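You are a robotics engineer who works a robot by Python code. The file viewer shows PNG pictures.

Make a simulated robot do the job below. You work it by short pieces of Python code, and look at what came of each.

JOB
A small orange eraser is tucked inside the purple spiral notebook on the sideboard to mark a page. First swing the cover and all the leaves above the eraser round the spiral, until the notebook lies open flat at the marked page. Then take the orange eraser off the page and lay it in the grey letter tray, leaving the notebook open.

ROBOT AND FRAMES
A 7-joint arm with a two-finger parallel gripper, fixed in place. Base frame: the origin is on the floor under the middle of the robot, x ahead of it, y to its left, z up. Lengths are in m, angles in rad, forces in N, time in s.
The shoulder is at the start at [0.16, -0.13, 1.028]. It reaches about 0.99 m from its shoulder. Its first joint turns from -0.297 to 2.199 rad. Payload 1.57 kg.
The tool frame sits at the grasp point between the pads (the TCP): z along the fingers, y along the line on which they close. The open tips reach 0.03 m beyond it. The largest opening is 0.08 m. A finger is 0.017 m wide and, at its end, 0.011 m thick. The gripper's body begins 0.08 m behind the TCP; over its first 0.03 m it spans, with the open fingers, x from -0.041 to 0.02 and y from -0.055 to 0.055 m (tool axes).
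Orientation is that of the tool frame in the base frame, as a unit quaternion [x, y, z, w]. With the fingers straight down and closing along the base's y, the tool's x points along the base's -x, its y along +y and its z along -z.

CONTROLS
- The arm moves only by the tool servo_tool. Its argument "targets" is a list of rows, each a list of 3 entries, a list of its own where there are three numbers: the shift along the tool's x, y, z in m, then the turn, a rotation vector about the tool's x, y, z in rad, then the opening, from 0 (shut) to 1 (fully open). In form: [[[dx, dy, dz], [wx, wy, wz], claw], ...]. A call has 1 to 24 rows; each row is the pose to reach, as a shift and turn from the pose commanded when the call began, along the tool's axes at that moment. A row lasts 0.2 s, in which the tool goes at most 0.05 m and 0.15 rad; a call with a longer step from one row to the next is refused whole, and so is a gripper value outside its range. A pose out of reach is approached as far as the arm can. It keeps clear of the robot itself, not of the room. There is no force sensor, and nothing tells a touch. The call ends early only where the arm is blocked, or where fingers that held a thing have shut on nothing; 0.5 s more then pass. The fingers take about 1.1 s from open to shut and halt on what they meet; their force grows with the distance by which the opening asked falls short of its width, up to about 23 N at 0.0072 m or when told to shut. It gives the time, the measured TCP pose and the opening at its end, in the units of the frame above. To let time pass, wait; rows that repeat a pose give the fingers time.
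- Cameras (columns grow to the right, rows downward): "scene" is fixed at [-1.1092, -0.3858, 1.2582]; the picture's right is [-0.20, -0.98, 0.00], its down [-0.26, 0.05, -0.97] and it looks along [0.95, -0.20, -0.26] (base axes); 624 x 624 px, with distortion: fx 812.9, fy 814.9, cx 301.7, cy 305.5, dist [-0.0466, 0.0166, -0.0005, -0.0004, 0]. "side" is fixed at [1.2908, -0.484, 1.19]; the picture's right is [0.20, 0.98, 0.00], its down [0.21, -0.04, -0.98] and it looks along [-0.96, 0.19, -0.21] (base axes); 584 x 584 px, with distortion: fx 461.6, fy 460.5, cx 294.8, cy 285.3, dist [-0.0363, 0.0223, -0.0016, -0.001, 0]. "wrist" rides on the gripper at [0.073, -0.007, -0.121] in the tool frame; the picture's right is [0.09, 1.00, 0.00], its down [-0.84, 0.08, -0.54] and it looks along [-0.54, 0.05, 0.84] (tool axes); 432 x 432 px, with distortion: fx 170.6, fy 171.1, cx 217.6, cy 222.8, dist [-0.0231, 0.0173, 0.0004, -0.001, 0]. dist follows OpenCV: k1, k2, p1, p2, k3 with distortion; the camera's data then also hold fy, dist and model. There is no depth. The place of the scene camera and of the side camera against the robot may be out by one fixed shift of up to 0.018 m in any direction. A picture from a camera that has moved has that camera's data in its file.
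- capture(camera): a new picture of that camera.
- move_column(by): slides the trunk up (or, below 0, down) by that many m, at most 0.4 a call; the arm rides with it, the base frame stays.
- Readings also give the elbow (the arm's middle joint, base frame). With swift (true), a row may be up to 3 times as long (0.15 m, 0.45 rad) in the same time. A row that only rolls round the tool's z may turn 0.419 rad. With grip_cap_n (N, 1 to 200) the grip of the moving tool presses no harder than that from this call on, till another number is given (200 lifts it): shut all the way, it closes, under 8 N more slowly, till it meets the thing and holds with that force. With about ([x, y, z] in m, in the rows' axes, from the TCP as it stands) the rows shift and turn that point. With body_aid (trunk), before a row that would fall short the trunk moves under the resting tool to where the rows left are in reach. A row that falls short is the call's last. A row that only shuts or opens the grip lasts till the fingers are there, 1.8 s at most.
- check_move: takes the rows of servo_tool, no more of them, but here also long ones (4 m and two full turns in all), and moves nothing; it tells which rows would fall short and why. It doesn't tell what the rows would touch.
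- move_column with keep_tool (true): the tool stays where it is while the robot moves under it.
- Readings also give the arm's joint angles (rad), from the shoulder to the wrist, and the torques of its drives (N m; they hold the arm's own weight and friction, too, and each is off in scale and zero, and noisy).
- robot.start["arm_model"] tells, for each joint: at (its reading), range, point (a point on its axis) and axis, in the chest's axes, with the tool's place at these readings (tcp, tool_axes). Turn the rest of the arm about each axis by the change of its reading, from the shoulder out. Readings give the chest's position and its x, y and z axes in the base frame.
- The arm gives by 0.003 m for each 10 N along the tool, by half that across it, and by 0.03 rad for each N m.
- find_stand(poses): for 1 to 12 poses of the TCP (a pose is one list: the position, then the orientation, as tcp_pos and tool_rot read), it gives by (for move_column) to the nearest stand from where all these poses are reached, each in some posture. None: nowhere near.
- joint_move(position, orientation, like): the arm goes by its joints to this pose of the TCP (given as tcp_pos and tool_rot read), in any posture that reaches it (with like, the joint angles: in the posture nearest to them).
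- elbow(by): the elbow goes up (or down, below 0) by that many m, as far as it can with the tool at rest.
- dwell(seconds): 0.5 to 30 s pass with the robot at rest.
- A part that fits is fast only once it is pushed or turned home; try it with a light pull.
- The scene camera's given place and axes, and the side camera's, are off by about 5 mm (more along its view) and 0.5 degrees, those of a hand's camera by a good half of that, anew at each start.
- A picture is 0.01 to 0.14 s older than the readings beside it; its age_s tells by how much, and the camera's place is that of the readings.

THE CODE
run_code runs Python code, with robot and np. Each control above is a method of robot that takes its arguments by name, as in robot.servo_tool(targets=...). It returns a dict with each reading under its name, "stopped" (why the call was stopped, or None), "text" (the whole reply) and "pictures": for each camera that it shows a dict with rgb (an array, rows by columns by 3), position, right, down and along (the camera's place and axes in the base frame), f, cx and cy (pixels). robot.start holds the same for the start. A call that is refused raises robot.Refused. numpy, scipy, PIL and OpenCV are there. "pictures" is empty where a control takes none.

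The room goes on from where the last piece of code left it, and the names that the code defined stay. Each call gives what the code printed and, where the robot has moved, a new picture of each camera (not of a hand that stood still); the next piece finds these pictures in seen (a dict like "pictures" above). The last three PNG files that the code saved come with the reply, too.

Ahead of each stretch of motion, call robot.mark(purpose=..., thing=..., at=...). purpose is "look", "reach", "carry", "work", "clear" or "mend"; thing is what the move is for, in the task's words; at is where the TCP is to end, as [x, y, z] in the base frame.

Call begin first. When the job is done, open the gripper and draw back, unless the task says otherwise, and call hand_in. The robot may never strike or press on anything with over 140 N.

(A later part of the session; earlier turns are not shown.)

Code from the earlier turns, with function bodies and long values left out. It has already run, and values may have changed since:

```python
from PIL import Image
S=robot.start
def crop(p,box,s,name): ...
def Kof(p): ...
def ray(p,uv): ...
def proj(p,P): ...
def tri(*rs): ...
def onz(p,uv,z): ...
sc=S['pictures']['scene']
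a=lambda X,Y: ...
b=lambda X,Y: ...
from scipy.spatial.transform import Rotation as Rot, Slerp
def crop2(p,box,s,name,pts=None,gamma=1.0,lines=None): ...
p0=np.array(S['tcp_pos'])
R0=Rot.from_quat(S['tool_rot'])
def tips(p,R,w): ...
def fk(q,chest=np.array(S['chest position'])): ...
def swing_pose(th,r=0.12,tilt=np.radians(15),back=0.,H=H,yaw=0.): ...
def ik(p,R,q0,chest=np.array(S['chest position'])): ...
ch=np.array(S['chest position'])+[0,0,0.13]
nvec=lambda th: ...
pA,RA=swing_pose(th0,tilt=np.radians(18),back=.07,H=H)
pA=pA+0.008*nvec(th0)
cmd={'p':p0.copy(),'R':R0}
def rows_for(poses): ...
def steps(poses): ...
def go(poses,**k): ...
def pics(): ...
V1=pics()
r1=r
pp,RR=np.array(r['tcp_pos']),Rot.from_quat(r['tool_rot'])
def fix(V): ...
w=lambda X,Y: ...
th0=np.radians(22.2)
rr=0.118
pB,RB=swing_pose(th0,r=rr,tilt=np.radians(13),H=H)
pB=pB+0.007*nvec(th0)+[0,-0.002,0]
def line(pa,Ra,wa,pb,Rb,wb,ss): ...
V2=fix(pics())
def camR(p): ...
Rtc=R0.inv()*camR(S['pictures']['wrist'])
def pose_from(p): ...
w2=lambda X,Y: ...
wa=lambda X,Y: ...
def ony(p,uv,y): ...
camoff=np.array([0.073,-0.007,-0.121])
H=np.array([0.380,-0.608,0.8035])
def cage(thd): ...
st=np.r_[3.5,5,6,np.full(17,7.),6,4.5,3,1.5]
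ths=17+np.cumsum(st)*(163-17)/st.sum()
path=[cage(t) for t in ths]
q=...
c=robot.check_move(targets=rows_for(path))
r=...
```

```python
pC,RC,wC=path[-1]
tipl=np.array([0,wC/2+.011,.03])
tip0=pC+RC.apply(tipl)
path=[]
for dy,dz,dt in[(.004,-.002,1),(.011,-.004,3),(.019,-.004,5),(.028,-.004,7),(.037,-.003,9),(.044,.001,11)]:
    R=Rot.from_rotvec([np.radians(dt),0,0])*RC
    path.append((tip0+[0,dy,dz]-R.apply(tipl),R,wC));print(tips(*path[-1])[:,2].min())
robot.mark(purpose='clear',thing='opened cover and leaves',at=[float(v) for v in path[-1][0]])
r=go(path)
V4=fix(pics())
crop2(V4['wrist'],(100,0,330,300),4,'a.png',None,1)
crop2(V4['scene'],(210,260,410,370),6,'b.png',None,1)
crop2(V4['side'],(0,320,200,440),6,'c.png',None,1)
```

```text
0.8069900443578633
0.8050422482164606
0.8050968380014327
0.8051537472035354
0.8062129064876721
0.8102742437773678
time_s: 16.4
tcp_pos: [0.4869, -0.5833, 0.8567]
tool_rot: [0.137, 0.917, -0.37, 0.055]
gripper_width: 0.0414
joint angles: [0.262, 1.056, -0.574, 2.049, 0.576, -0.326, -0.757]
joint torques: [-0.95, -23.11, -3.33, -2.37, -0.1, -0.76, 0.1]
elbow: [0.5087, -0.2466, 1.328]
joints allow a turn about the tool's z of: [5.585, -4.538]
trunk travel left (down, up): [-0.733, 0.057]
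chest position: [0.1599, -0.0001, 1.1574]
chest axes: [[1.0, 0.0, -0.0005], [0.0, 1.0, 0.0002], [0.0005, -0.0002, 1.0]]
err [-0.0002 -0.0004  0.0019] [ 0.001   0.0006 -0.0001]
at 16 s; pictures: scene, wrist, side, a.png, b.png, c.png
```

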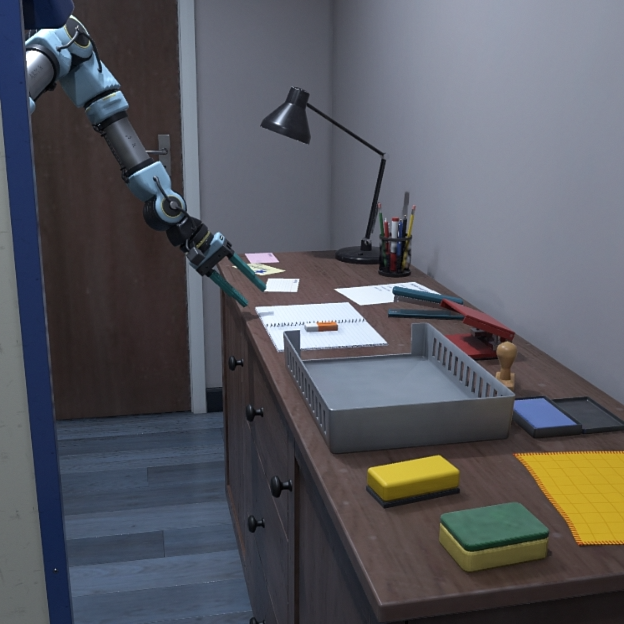

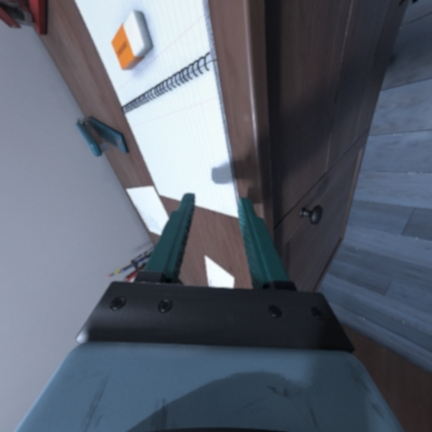

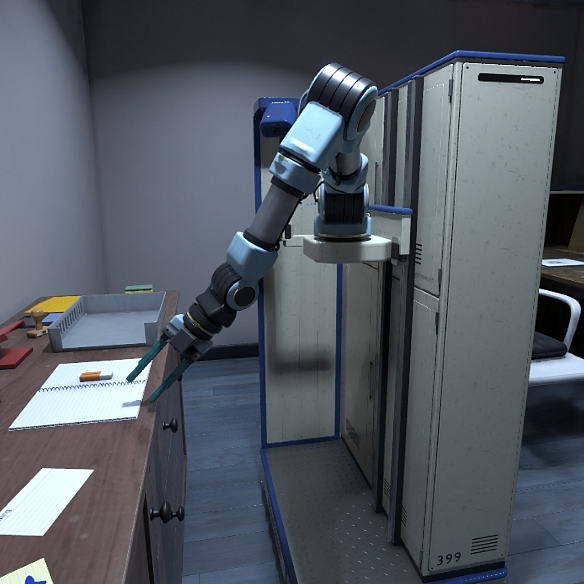

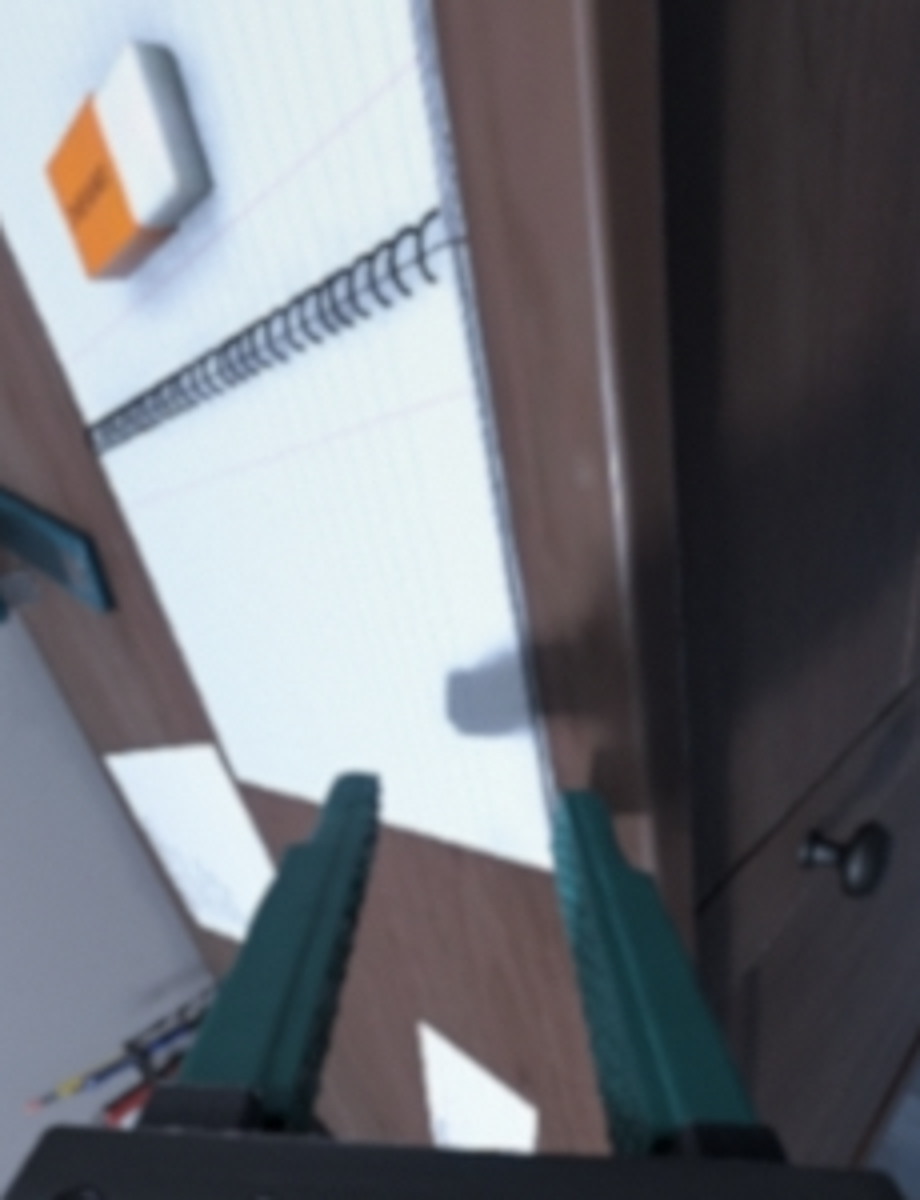

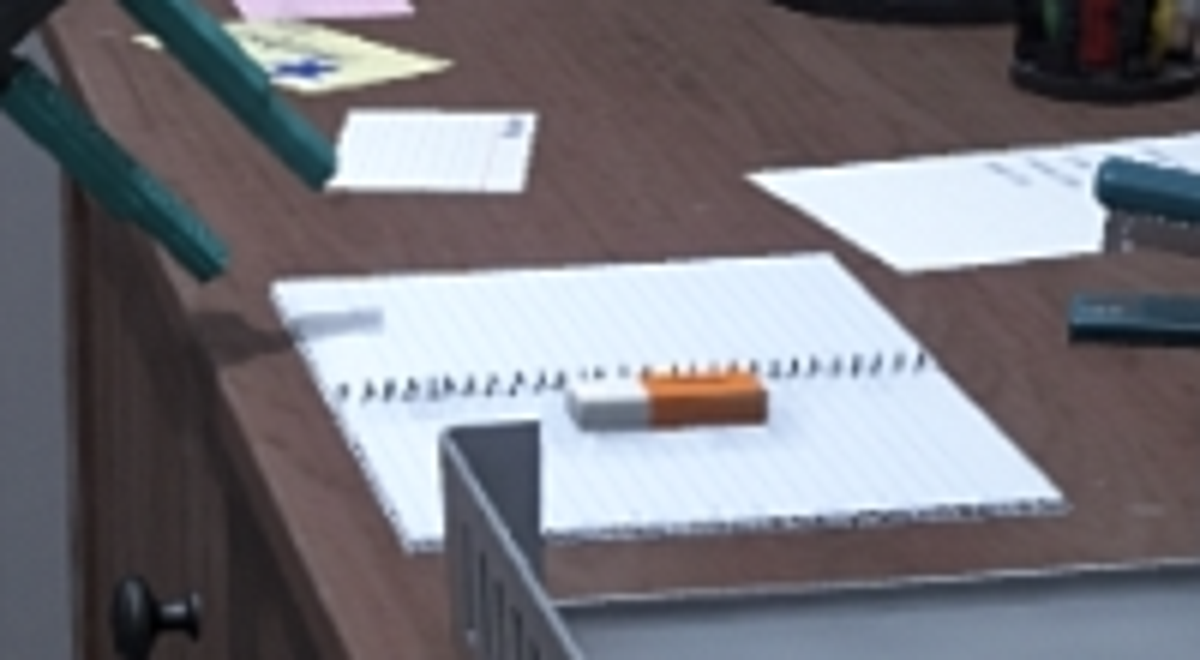

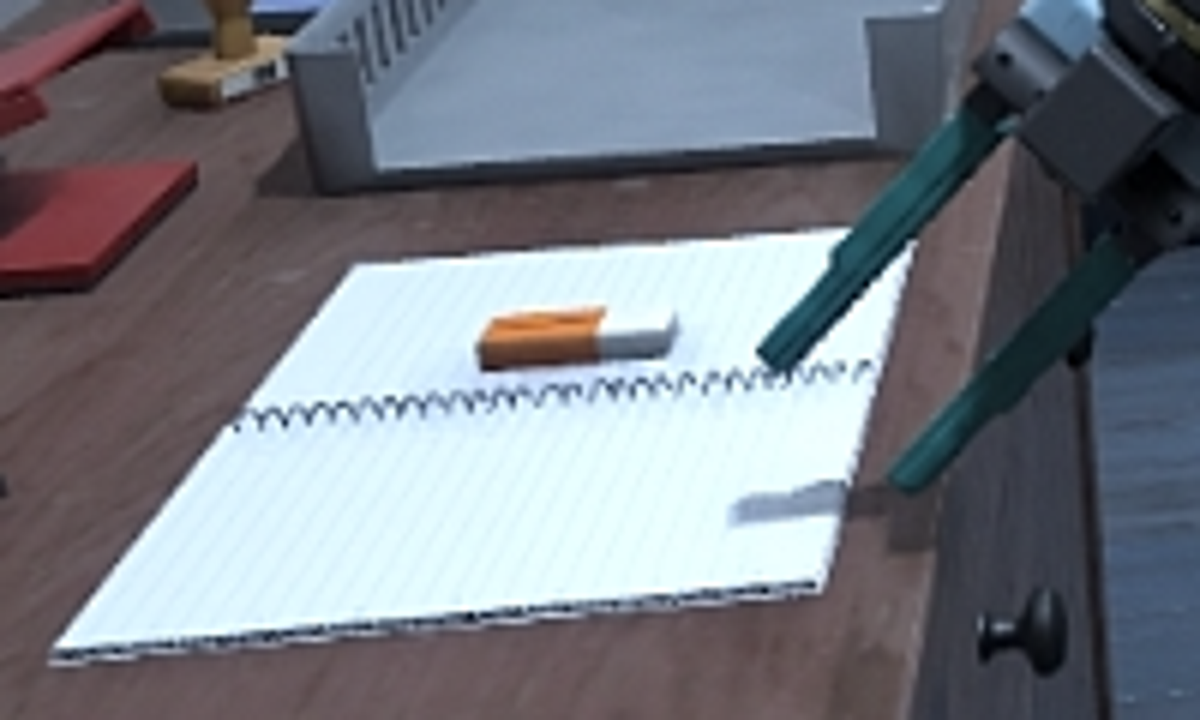

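```python
wv_=lambda X,Y:(100+(X+.5)/4-.5,(Y+.5)/4-.5)
sv_=lambda X,Y:(210+(X+.5)/6-.5,260+(Y+.5)/6-.5)
dv_=lambda X,Y:((X+.5)/6-.5,320+(Y+.5)/6-.5)
E=[]
for u,v,s_ in[((138,228),(598,335),(640,375)),((91,94),(606,307),(650,396)),((90,277),(479,342),(755,371)),((45,168),(493,315),(767,391))]:
    X,res=tri(ray(V4['wrist'],wv_(*u)),ray(V4['side'],dv_(*v)),ray(V4['scene'],sv_(*s_)));E.append(X)
    print(X,np.linalg.norm(res,axis=1),tri(ray(V4['side'],dv_(*v)),ray(V4['scene'],sv_(*s_)))[0])
print('white end',onz(V4['wrist'],wv_(135,42),.814),onz(V4['wrist'],wv_(182,185),.814),onz(V4['side'],dv_(672,330),.814))
print('page corners',[tri(ray(V4['side'],dv_(*v)),ray(V4['scene'],sv_(*s_)))[0] for v,s_ in[((355,266),(1062,497)),((52,652),(832,254)),((820,580),(271,284))]])
print('tray bottom',onz(V4['side'],dv_(325,193),.799),onz(V4['side'],dv_(374,172),.805),tri(ray(V4['side'],dv_(374,172)),ray(V4['scene'],a(968,381)))[0])
print('rear floor corner',[onz(V4['side'],b(452,240),z) for z in(.799,.802,.805)])
print('front floor corner',[onz(V4['scene'],a(1045,398),z) for z in(.799,.802,.805)])
crop2(V4['scene'],(275,315,525,460),5,'a.png',None,.8)
crop2(V4['side'],(40,280,180,365),9,'b.png',None,.8)
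```

```text
[ 0.3528 -0.7033  0.8138] [0.0017 0.0018 0.0004] [ 0.3534 -0.7029  0.8131]
[ 0.3311 -0.7032  0.8141] [0.0013 0.0006 0.0013] [ 0.3316 -0.703   0.8135]
[ 0.352  -0.7412  0.8134] [0.0013 0.0011 0.0004] [ 0.3521 -0.7409  0.8128]
[ 0.3306 -0.7408  0.8138] [0.0015 0.0004 0.0013] [ 0.3305 -0.7405  0.8131]
white end [ 0.3319 -0.6806  0.814 ] [ 0.3524 -0.6802  0.814 ] [ 0.3572 -0.6773  0.814 ]
page corners [array([ 0.2414, -0.8108,  0.8014]), array([ 0.5272, -0.8115,  0.8013]), array([ 0.526 , -0.6088,  0.8022])]
tray bottom [ 0.148  -0.8481  0.799 ] [ 0.143  -0.8303  0.805 ] [ 0.1536 -0.8272  0.8086]
rear floor corner [array([-0.1997, -0.8571,  0.799 ]), array([-0.1882, -0.8543,  0.802 ]), array([-0.1768, -0.8514,  0.805 ])]
front floor corner [array([ 0.1617, -0.8538,  0.799 ]), array([ 0.1534, -0.8507,  0.802 ]), array([ 0.1451, -0.8477,  0.805 ])]
at 16 s; pictures: a.png, b.png
```

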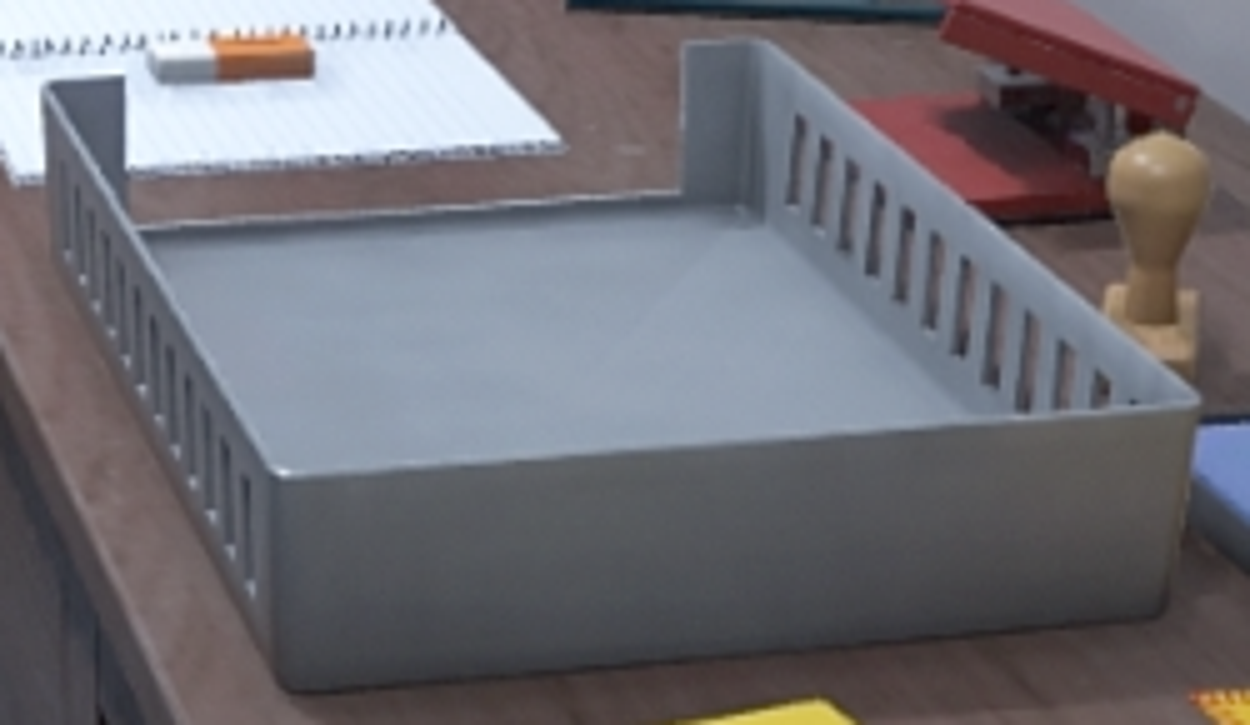

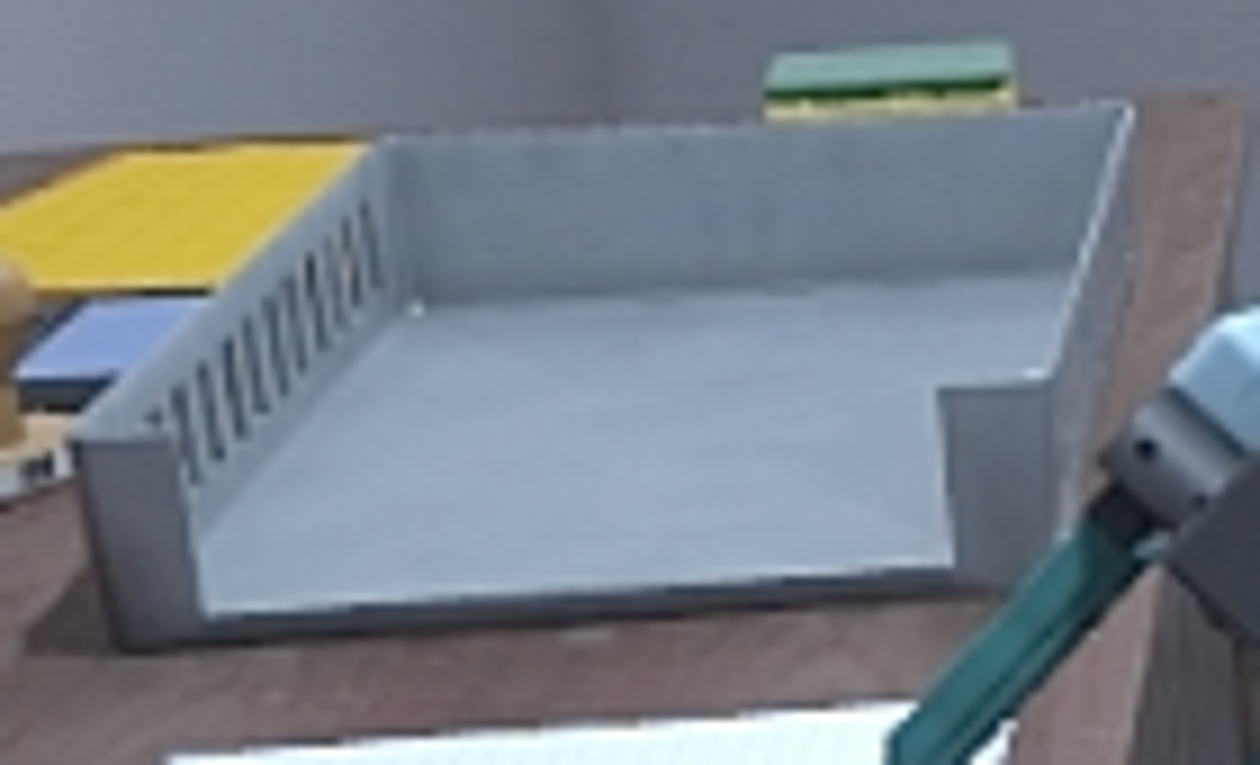

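```python
RG=Rot.from_matrix(np.c_[[0,1,0],[1,0,0],[0,0,-1]].astype(float))
pG=np.array([0.341,-0.711,0.8345]);pH=pG+[0,0,.03]
q0=np.array(r['joint angles']);q1,e=ik(pH,RG,np.array([1.2,.8,0,1.6,0,.8,-.3]),ch);print(q1,e)
path=[];N=14;pa=cmd['p'].copy()
Rerr=cmd['R']*fk(q0,ch)[1].inv()
bez=lambda P,s:(1-s)**3*P[0]+3*(1-s)**2*s*P[1]+3*(1-s)*s*s*P[2]+s**3*P[3]
for s in np.linspace(0,1,N+1)[1:]:
    _,R,_=fk(q0+(q1-q0)*s,ch);R=Rot.from_rotvec(Rerr.as_rotvec()*(1-s))*R
    P=bez([pa,pa+[-.01,-.04,.04],pH+[.03,.02,.035],pH],s)
    path.append((P,R,.042 if s<.5 else .036))
path[-1]=(pH,RG,.036)
q=q0
for P,R,wv in path:
    q,e=ik(P,R,q,ch);print(P,round(tips(P,R,wv)[:,2].min(),3),q)
print(steps(path));c=robot.check_move(targets=rows_for(path));print(c['text'])
if 'every row is in reach' in c['text'] and steps(path)[1]<.15:
    robot.mark(purpose='reach',thing='orange eraser',at=[float(v) for v in pG])
    r=go(path)
    V5=fix(pics())
    T=tips(np.array(r['tcp_pos']),Rot.from_quat(r['tool_rot']),r['gripper_width'])
    print(pose_from(V5['wrist'])[0],fk(r['joint angles'],np.array(r['chest position']))[0])
    crop2(V5['wrist'],(140,120,300,280),6,'a.png',np.r_[T,E],1)
    crop2(V5['scene'],(280,275,370,345),12,'b.png',np.r_[T,E],1)
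    crop2(V5['side'],(55,325,145,395),12,'c.png',np.r_[T,E],1)
```

```text
[ 1.1923  0.9915 -0.1209  1.4937  0.1633  0.6662  0.1832] 2.688982792983874e-05
[ 0.4836 -0.5919  0.8629] 0.819 [ 0.3451  0.9998 -0.5214  2.0217  0.663  -0.2504 -0.8428]
[ 0.4775 -0.6015  0.8698] 0.826 [ 0.4077  0.9613 -0.5021  1.9908  0.7412 -0.1574 -0.8991]
[ 0.4692 -0.6117  0.8756] 0.833 [ 0.4479  0.9423 -0.5145  1.958   0.7887 -0.052  -0.9054]
[ 0.459  -0.6223  0.8804] 0.839 [ 0.4829  0.9341 -0.537   1.9234  0.7834  0.0544 -0.852 ]
[ 0.4475 -0.633   0.884 ] 0.844 [ 0.5313  0.927  -0.543   1.8868  0.7338  0.148  -0.7588]
[ 0.4349 -0.6438  0.8865] 0.848 [ 0.5964  0.9186 -0.5261  1.8482  0.6609  0.2271 -0.6487]
[ 0.4216 -0.6544  0.8878] 0.851 [ 0.6735  0.911  -0.4906  1.8077  0.5798  0.2958 -0.5342]
[ 0.408  -0.6648  0.888 ] 0.852 [ 0.757   0.9067 -0.443   1.7652  0.5     0.3582 -0.4215]
[ 0.3944 -0.6746  0.887 ] 0.853 [ 0.8417  0.9077 -0.3891  1.7211  0.4271  0.4169 -0.314 ]
[ 0.3813 -0.6839  0.8849] 0.852 [ 0.9231  0.9146 -0.3343  1.6757  0.3643  0.4731 -0.2129]
[ 0.3691 -0.6923  0.8816] 0.849 [ 0.998   0.9276 -0.2824  1.6296  0.3127  0.527  -0.1181]
[ 0.358  -0.6997  0.8771] 0.846 [ 1.0639  0.9459 -0.236   1.5834  0.2723  0.5785 -0.0284]
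[ 0.3485 -0.706   0.8714] 0.841 [ 1.1197  0.9687 -0.1962  1.5379  0.2419  0.6267  0.0579]
[ 0.341  -0.711   0.8645] 0.834 [ 1.1651  0.9948 -0.1633  1.4937  0.2203  0.6711  0.1426]
(np.float64(0.017084305147657228), 0.11752366562301264)
every row is in reach
time_s: 19.6
tcp_pos: [0.3409, -0.7128, 0.8654]
tool_rot: [0.708, 0.706, 0.003, -0.001]
gripper_width: 0.0365
joint angles: [0.895, 1.091, -0.609, 1.48, 0.77, 0.826, -0.218]
joint torques: [-0.86, -28.29, -3.61, -4.61, 0.0, -0.17, 0.01]
elbow: [0.3754, -0.4315, 1.3151]
joints allow a turn about the tool's z of: [3.491, -4.014]
trunk travel left (down, up): [-0.733, 0.057]
chest position: [0.1608, -0.0006, 1.1565]
chest axes: [[1.0, 0.0001, -0.0004], [-0.0001, 1.0, 0.0006], [0.0004, -0.0006, 1.0]]
err [-0.0001 -0.0018  0.0009] [ 0.0057 -0.0028 -0.0028]
[ 0.3428 -0.7134  0.8661] [ 0.3422 -0.7131  0.8661]
at 20 s; pictures: scene, wrist, side, a.png, b.png, c.png
```

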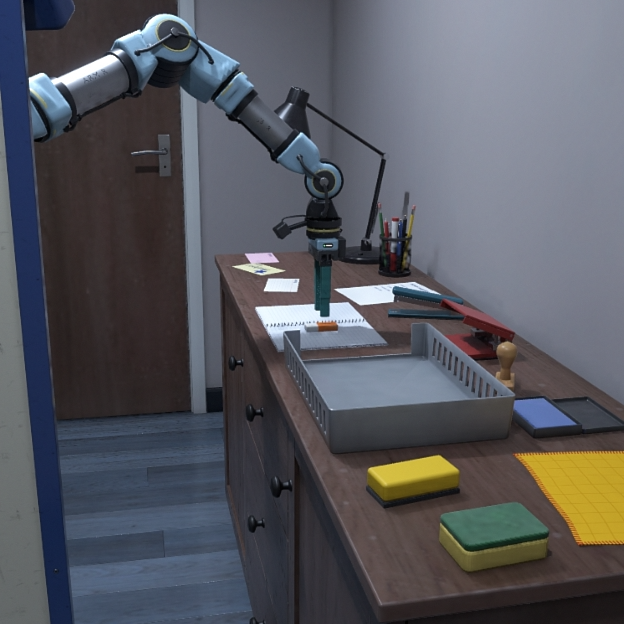

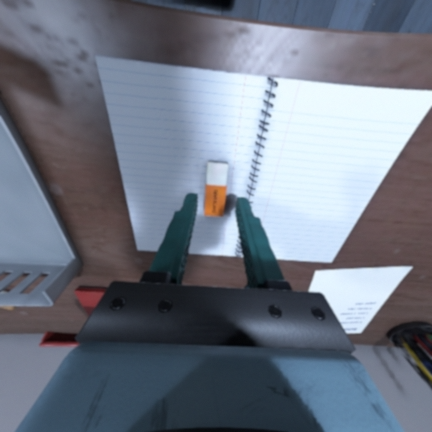

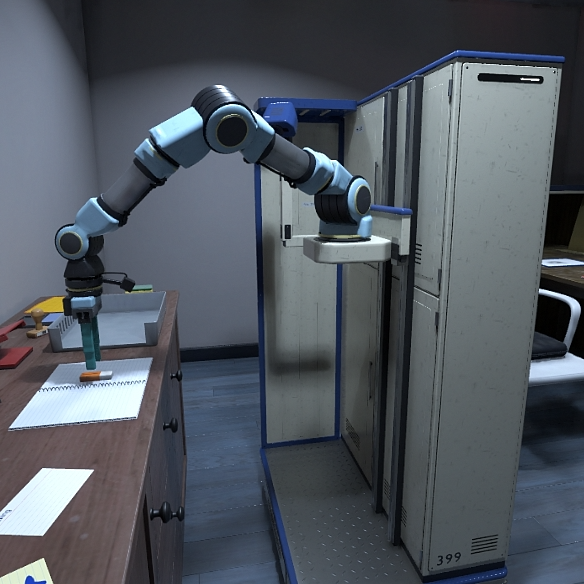

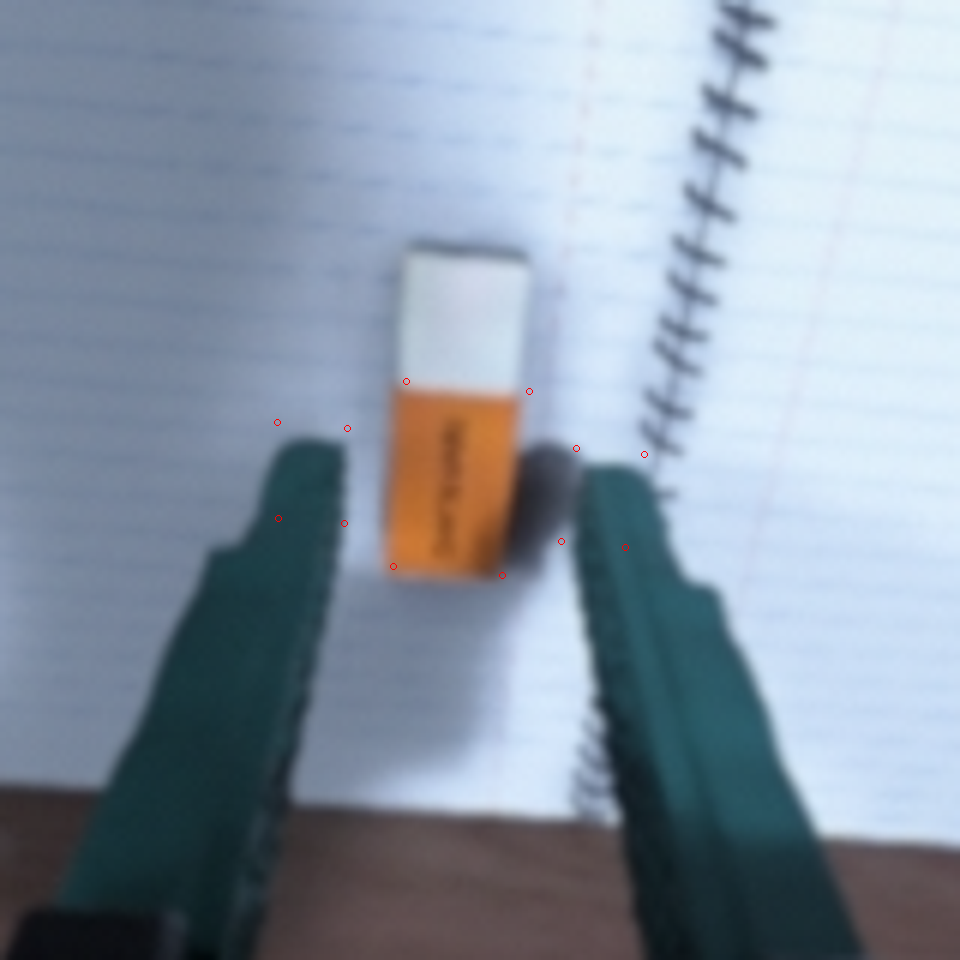

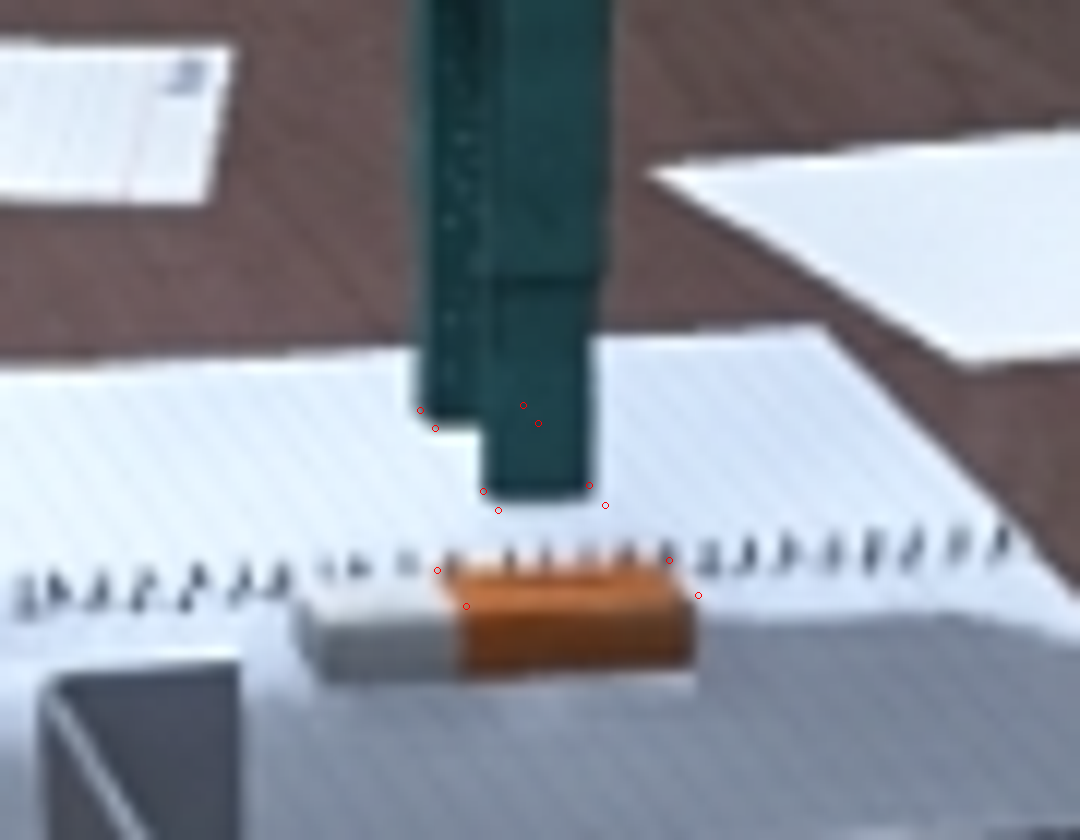

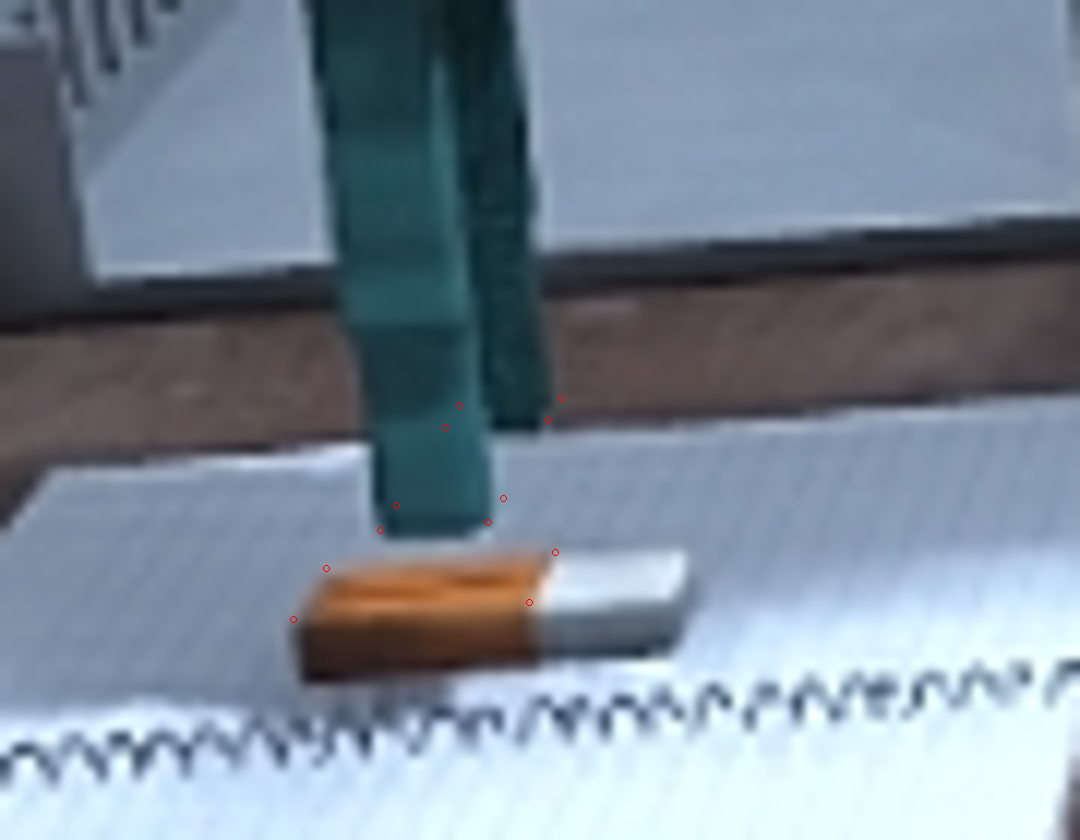

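```python
pG=np.array([0.339,-0.7105,0.8337])
robot.mark(purpose='reach',thing='orange eraser',at=[float(v) for v in pG])
path=line(cmd['p'],cmd['R'],.036,pG,RG,.036,[.4,.8,1])+[(pG,RG,0.)]
r=go(path,grip_cap_n=10)
V6=fix(pics())
crop2(V6['wrist'],(140,120,300,280),6,'a.png')
crop2(V6['scene'],(280,275,370,345),12,'b.png')
```

```text
time_s: 21.8
tcp_pos: [0.3376, -0.7123, 0.8366]
tool_rot: [0.707, 0.707, 0.0, -0.002]
gripper_width: 0.0214
joint angles: [0.915, 1.134, -0.579, 1.475, 0.787, 0.775, -0.234]
joint torques: [-0.26, -27.59, -3.85, -4.68, -0.28, -0.06, 0.09]
elbow: [0.3733, -0.4421, 1.2987]
joints allow a turn about the tool's z of: [3.491, -4.014]
trunk travel left (down, up): [-0.733, 0.057]
chest position: [0.1609, -0.0006, 1.1565]
chest axes: [[1.0, 0.0, -0.0004], [0.0, 1.0, 0.0006], [0.0004, -0.0006, 1.0]]
err [-0.0014 -0.0018  0.0029] [0.0028 0.0028 0.    ]
at 22 s; pictures: scene, wrist, side, a.png, b.png
```

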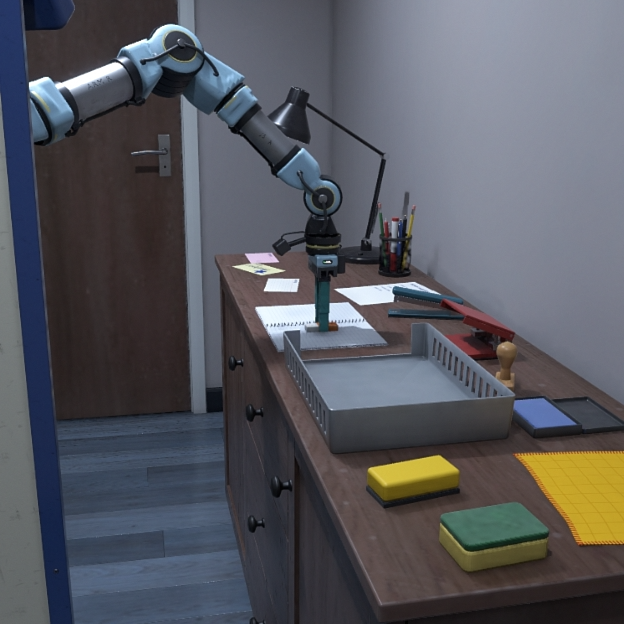

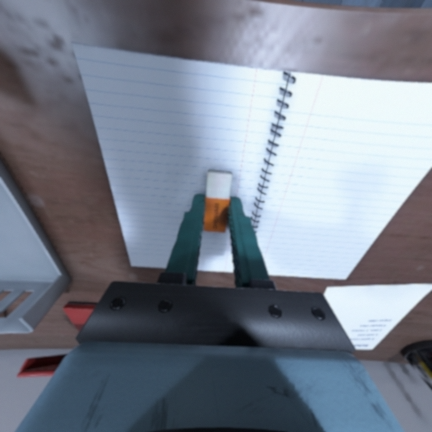

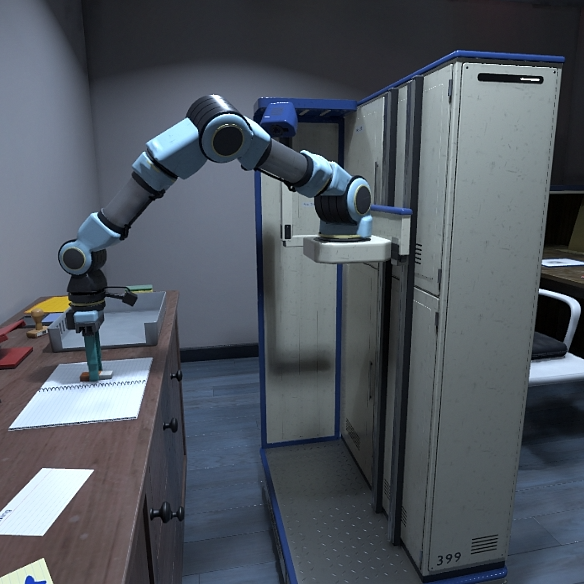

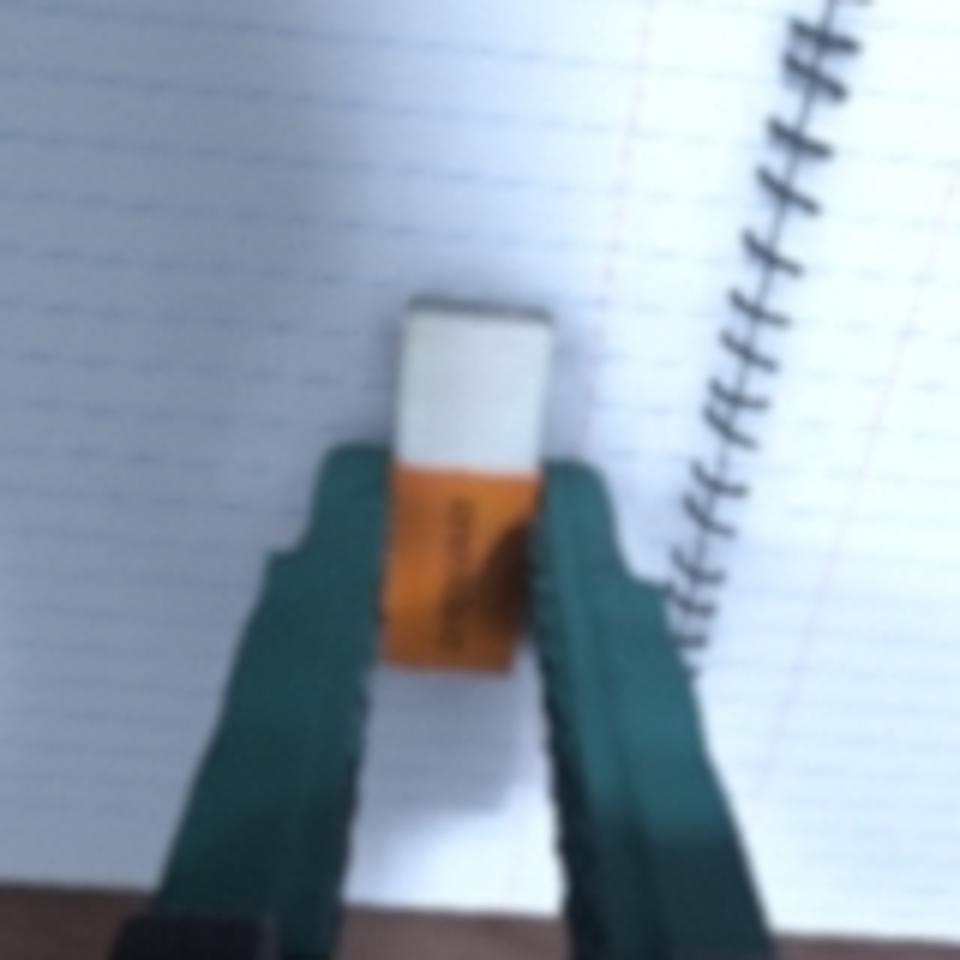

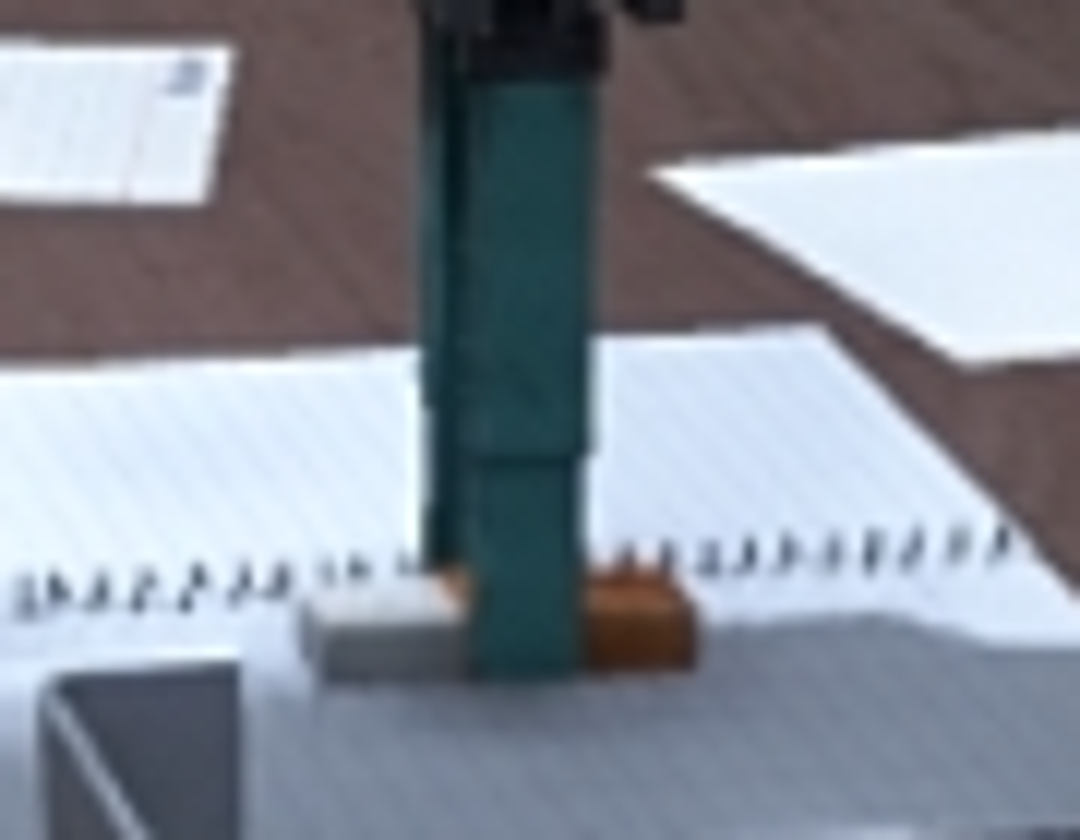

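```python
pT=np.array([0.03,-0.727,0.834])
ss=np.array([.07,.16,.26,.35,.43,.5,.57,.65,.74,.83,.91,.97,1])
path=[(bez([pG,pG+[0,0,.095],pT+[0,0,.095],pT],s),RG,0.) for s in ss]
print(steps(path));c=robot.check_move(targets=rows_for(path));print(c['text'])
if 'every row is in reach' in c['text'] and steps(path)[0]<.05:
    robot.mark(purpose='carry',thing='orange eraser to the grey letter tray',at=[float(v) for v in pT])
    r=go(path)
    V7=fix(pics())
    crop2(V7['wrist'],(140,120,300,280),6,'a.png')
    crop2(V7['scene'],(325,340,415,410),12,'b.png')
    crop2(V7['side'],(70,290,150,350),12,'c.png')
```

```text
(np.float64(0.03670685367062929), 0.0)
every row is in reach
time_s: 24.6
tcp_pos: [0.03, -0.7287, 0.8362]
tool_rot: [0.707, 0.707, 0.0, -0.001]
gripper_width: 0.0216
joint angles: [1.433, 1.141, -0.576, 1.457, 0.78, 0.782, -0.738]
joint torques: [0.96, -23.11, -2.82, -3.0, -0.19, -0.61, 0.03]
elbow: [0.1906, -0.5074, 1.2953]
joints allow a turn about the tool's z of: [4.014, -3.316]
trunk travel left (down, up): [-0.733, 0.057]
chest position: [0.1606, -0.0003, 1.157]
chest axes: [[1.0, -0.0001, -0.0002], [0.0001, 1.0, 0.0003], [0.0002, -0.0003, 1.0]]
err [ 0.     -0.0017  0.0022] [0.0014 0.0014 0.    ]
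at 25 s; pictures: scene, wrist, side, a.png, b.png, c.png
```

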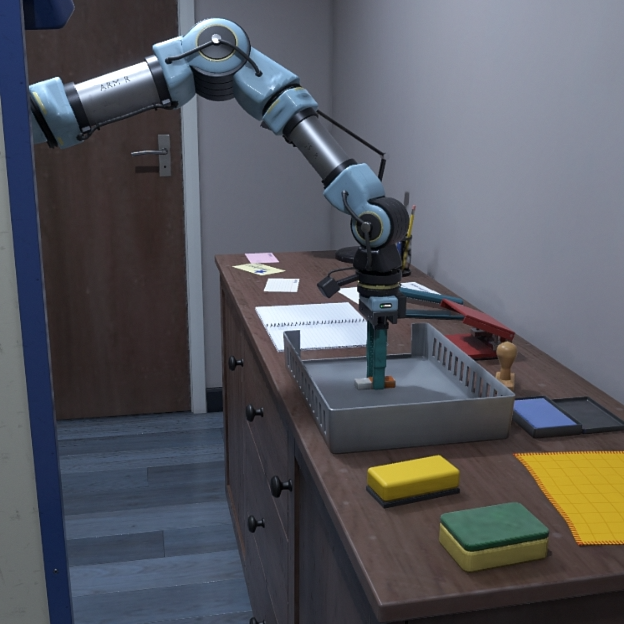

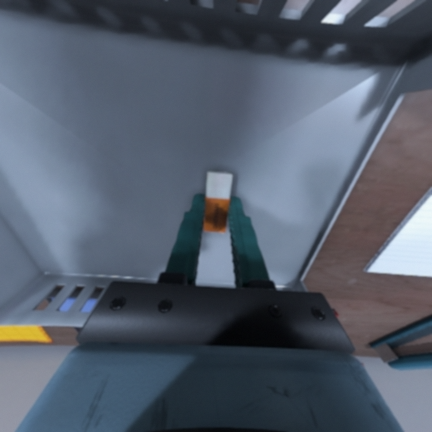

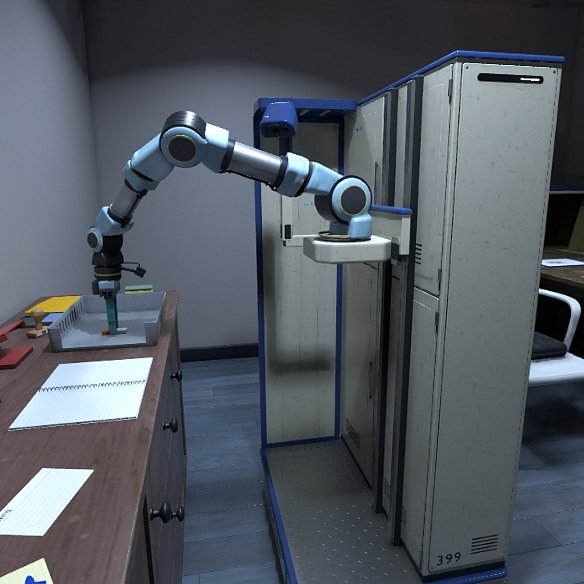

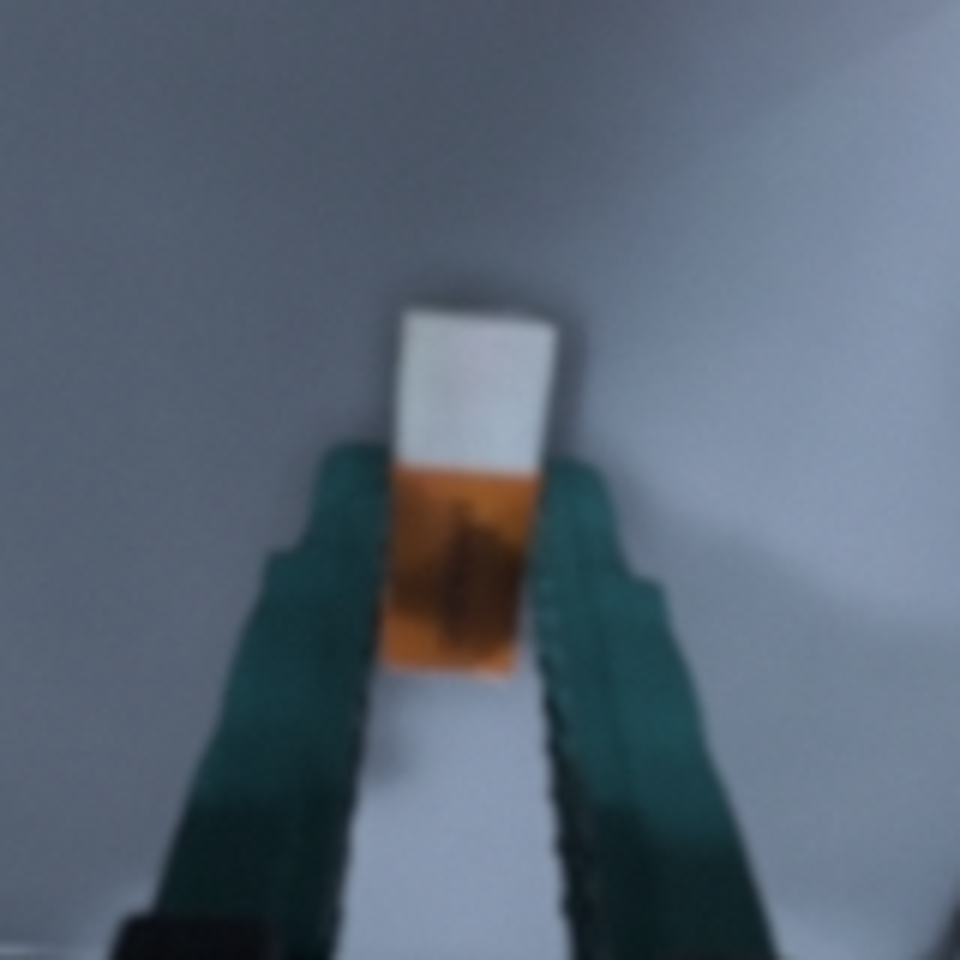

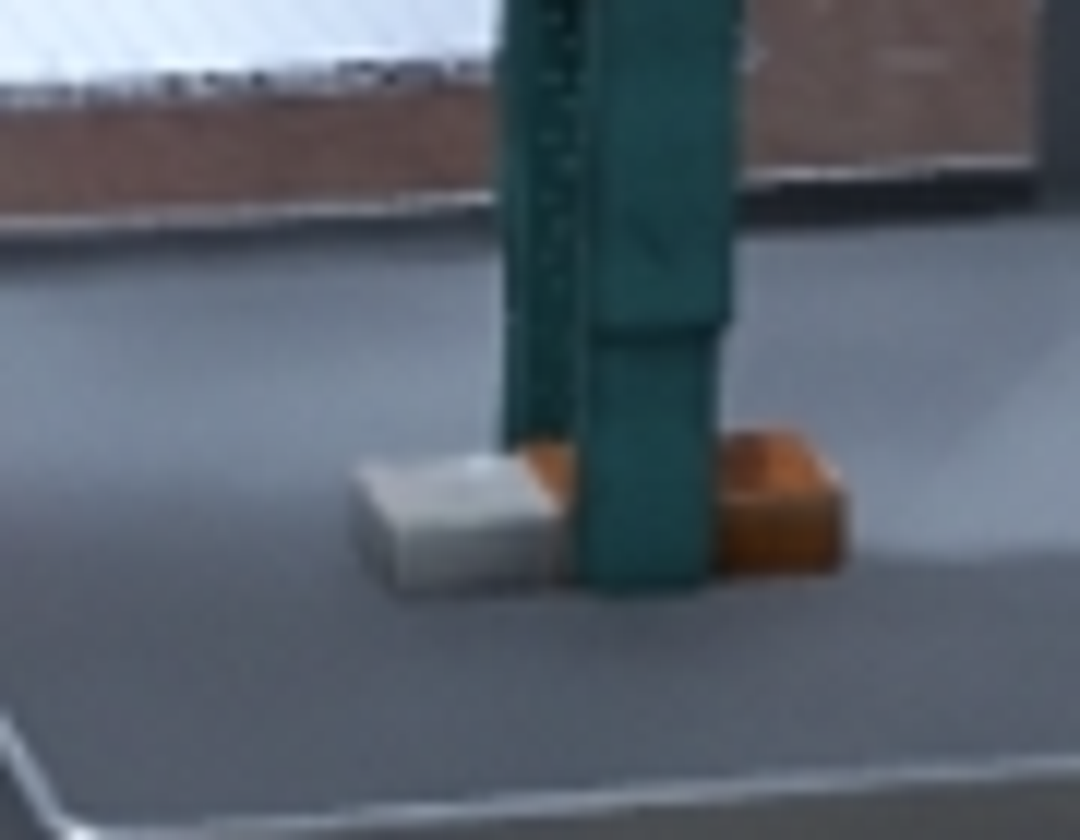

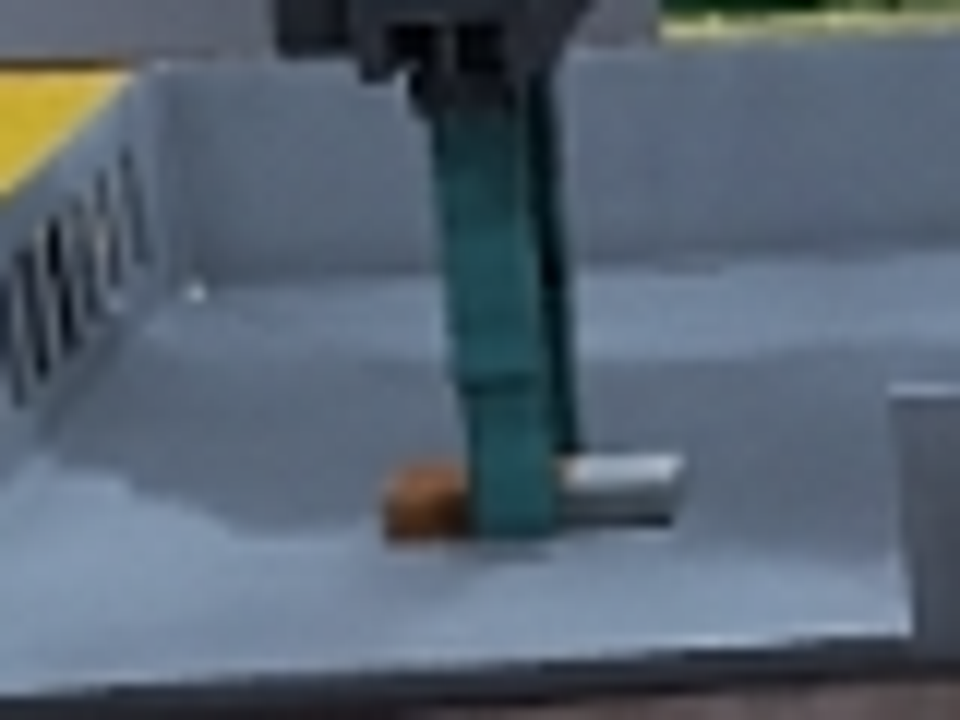

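```python
pE=pT+[0,.04,.16]
robot.mark(purpose='clear',thing='orange eraser',at=[float(v) for v in pE])
path=[(pT,RG,.04),(pT+[0,0,.02],RG,.053),(pT+[0,.003,.06],RG,.066),(pT+[0,.015,.102],RG,.08),(pT+[0,.03,.14],RG,.08),(pE,RG,.08)]
r=go(path)
V8=fix(pics())
crop2(V8['scene'],(230,260,530,460),4,'a.png')
crop2(V8['side'],(0,280,200,440),6,'b.png')
d=np.abs(V8['scene']['rgb'].astype(int)-sc['rgb'].astype(int)).max(2)
Image.fromarray(np.clip(d*4,0,255).astype(np.uint8)).save('c.png')
```

```text
time_s: 26.7
tcp_pos: [0.0281, -0.687, 0.9944]
tool_rot: [0.707, 0.708, 0.0, -0.001]
gripper_width: 0.08
joint angles: [1.333, 0.82, -0.71, 1.644, 0.641, 0.923, -0.716]
joint torques: [-0.03, -23.63, -3.67, -5.35, -0.29, -0.08, 0.04]
elbow: [0.2092, -0.4407, 1.41]
joints allow a turn about the tool's z of: [4.014, -3.142]
trunk travel left (down, up): [-0.733, 0.057]
chest position: [0.1606, -0.0006, 1.1566]
chest axes: [[1.0, 0.0, -0.0002], [0.0, 1.0, 0.0006], [0.0002, -0.0006, 1.0]]
err [-0.0019 -0.      0.0004] [0.0014 0.0014 0.0014]
at 27 s; pictures: scene, wrist, side, a.png, b.png, c.png
```

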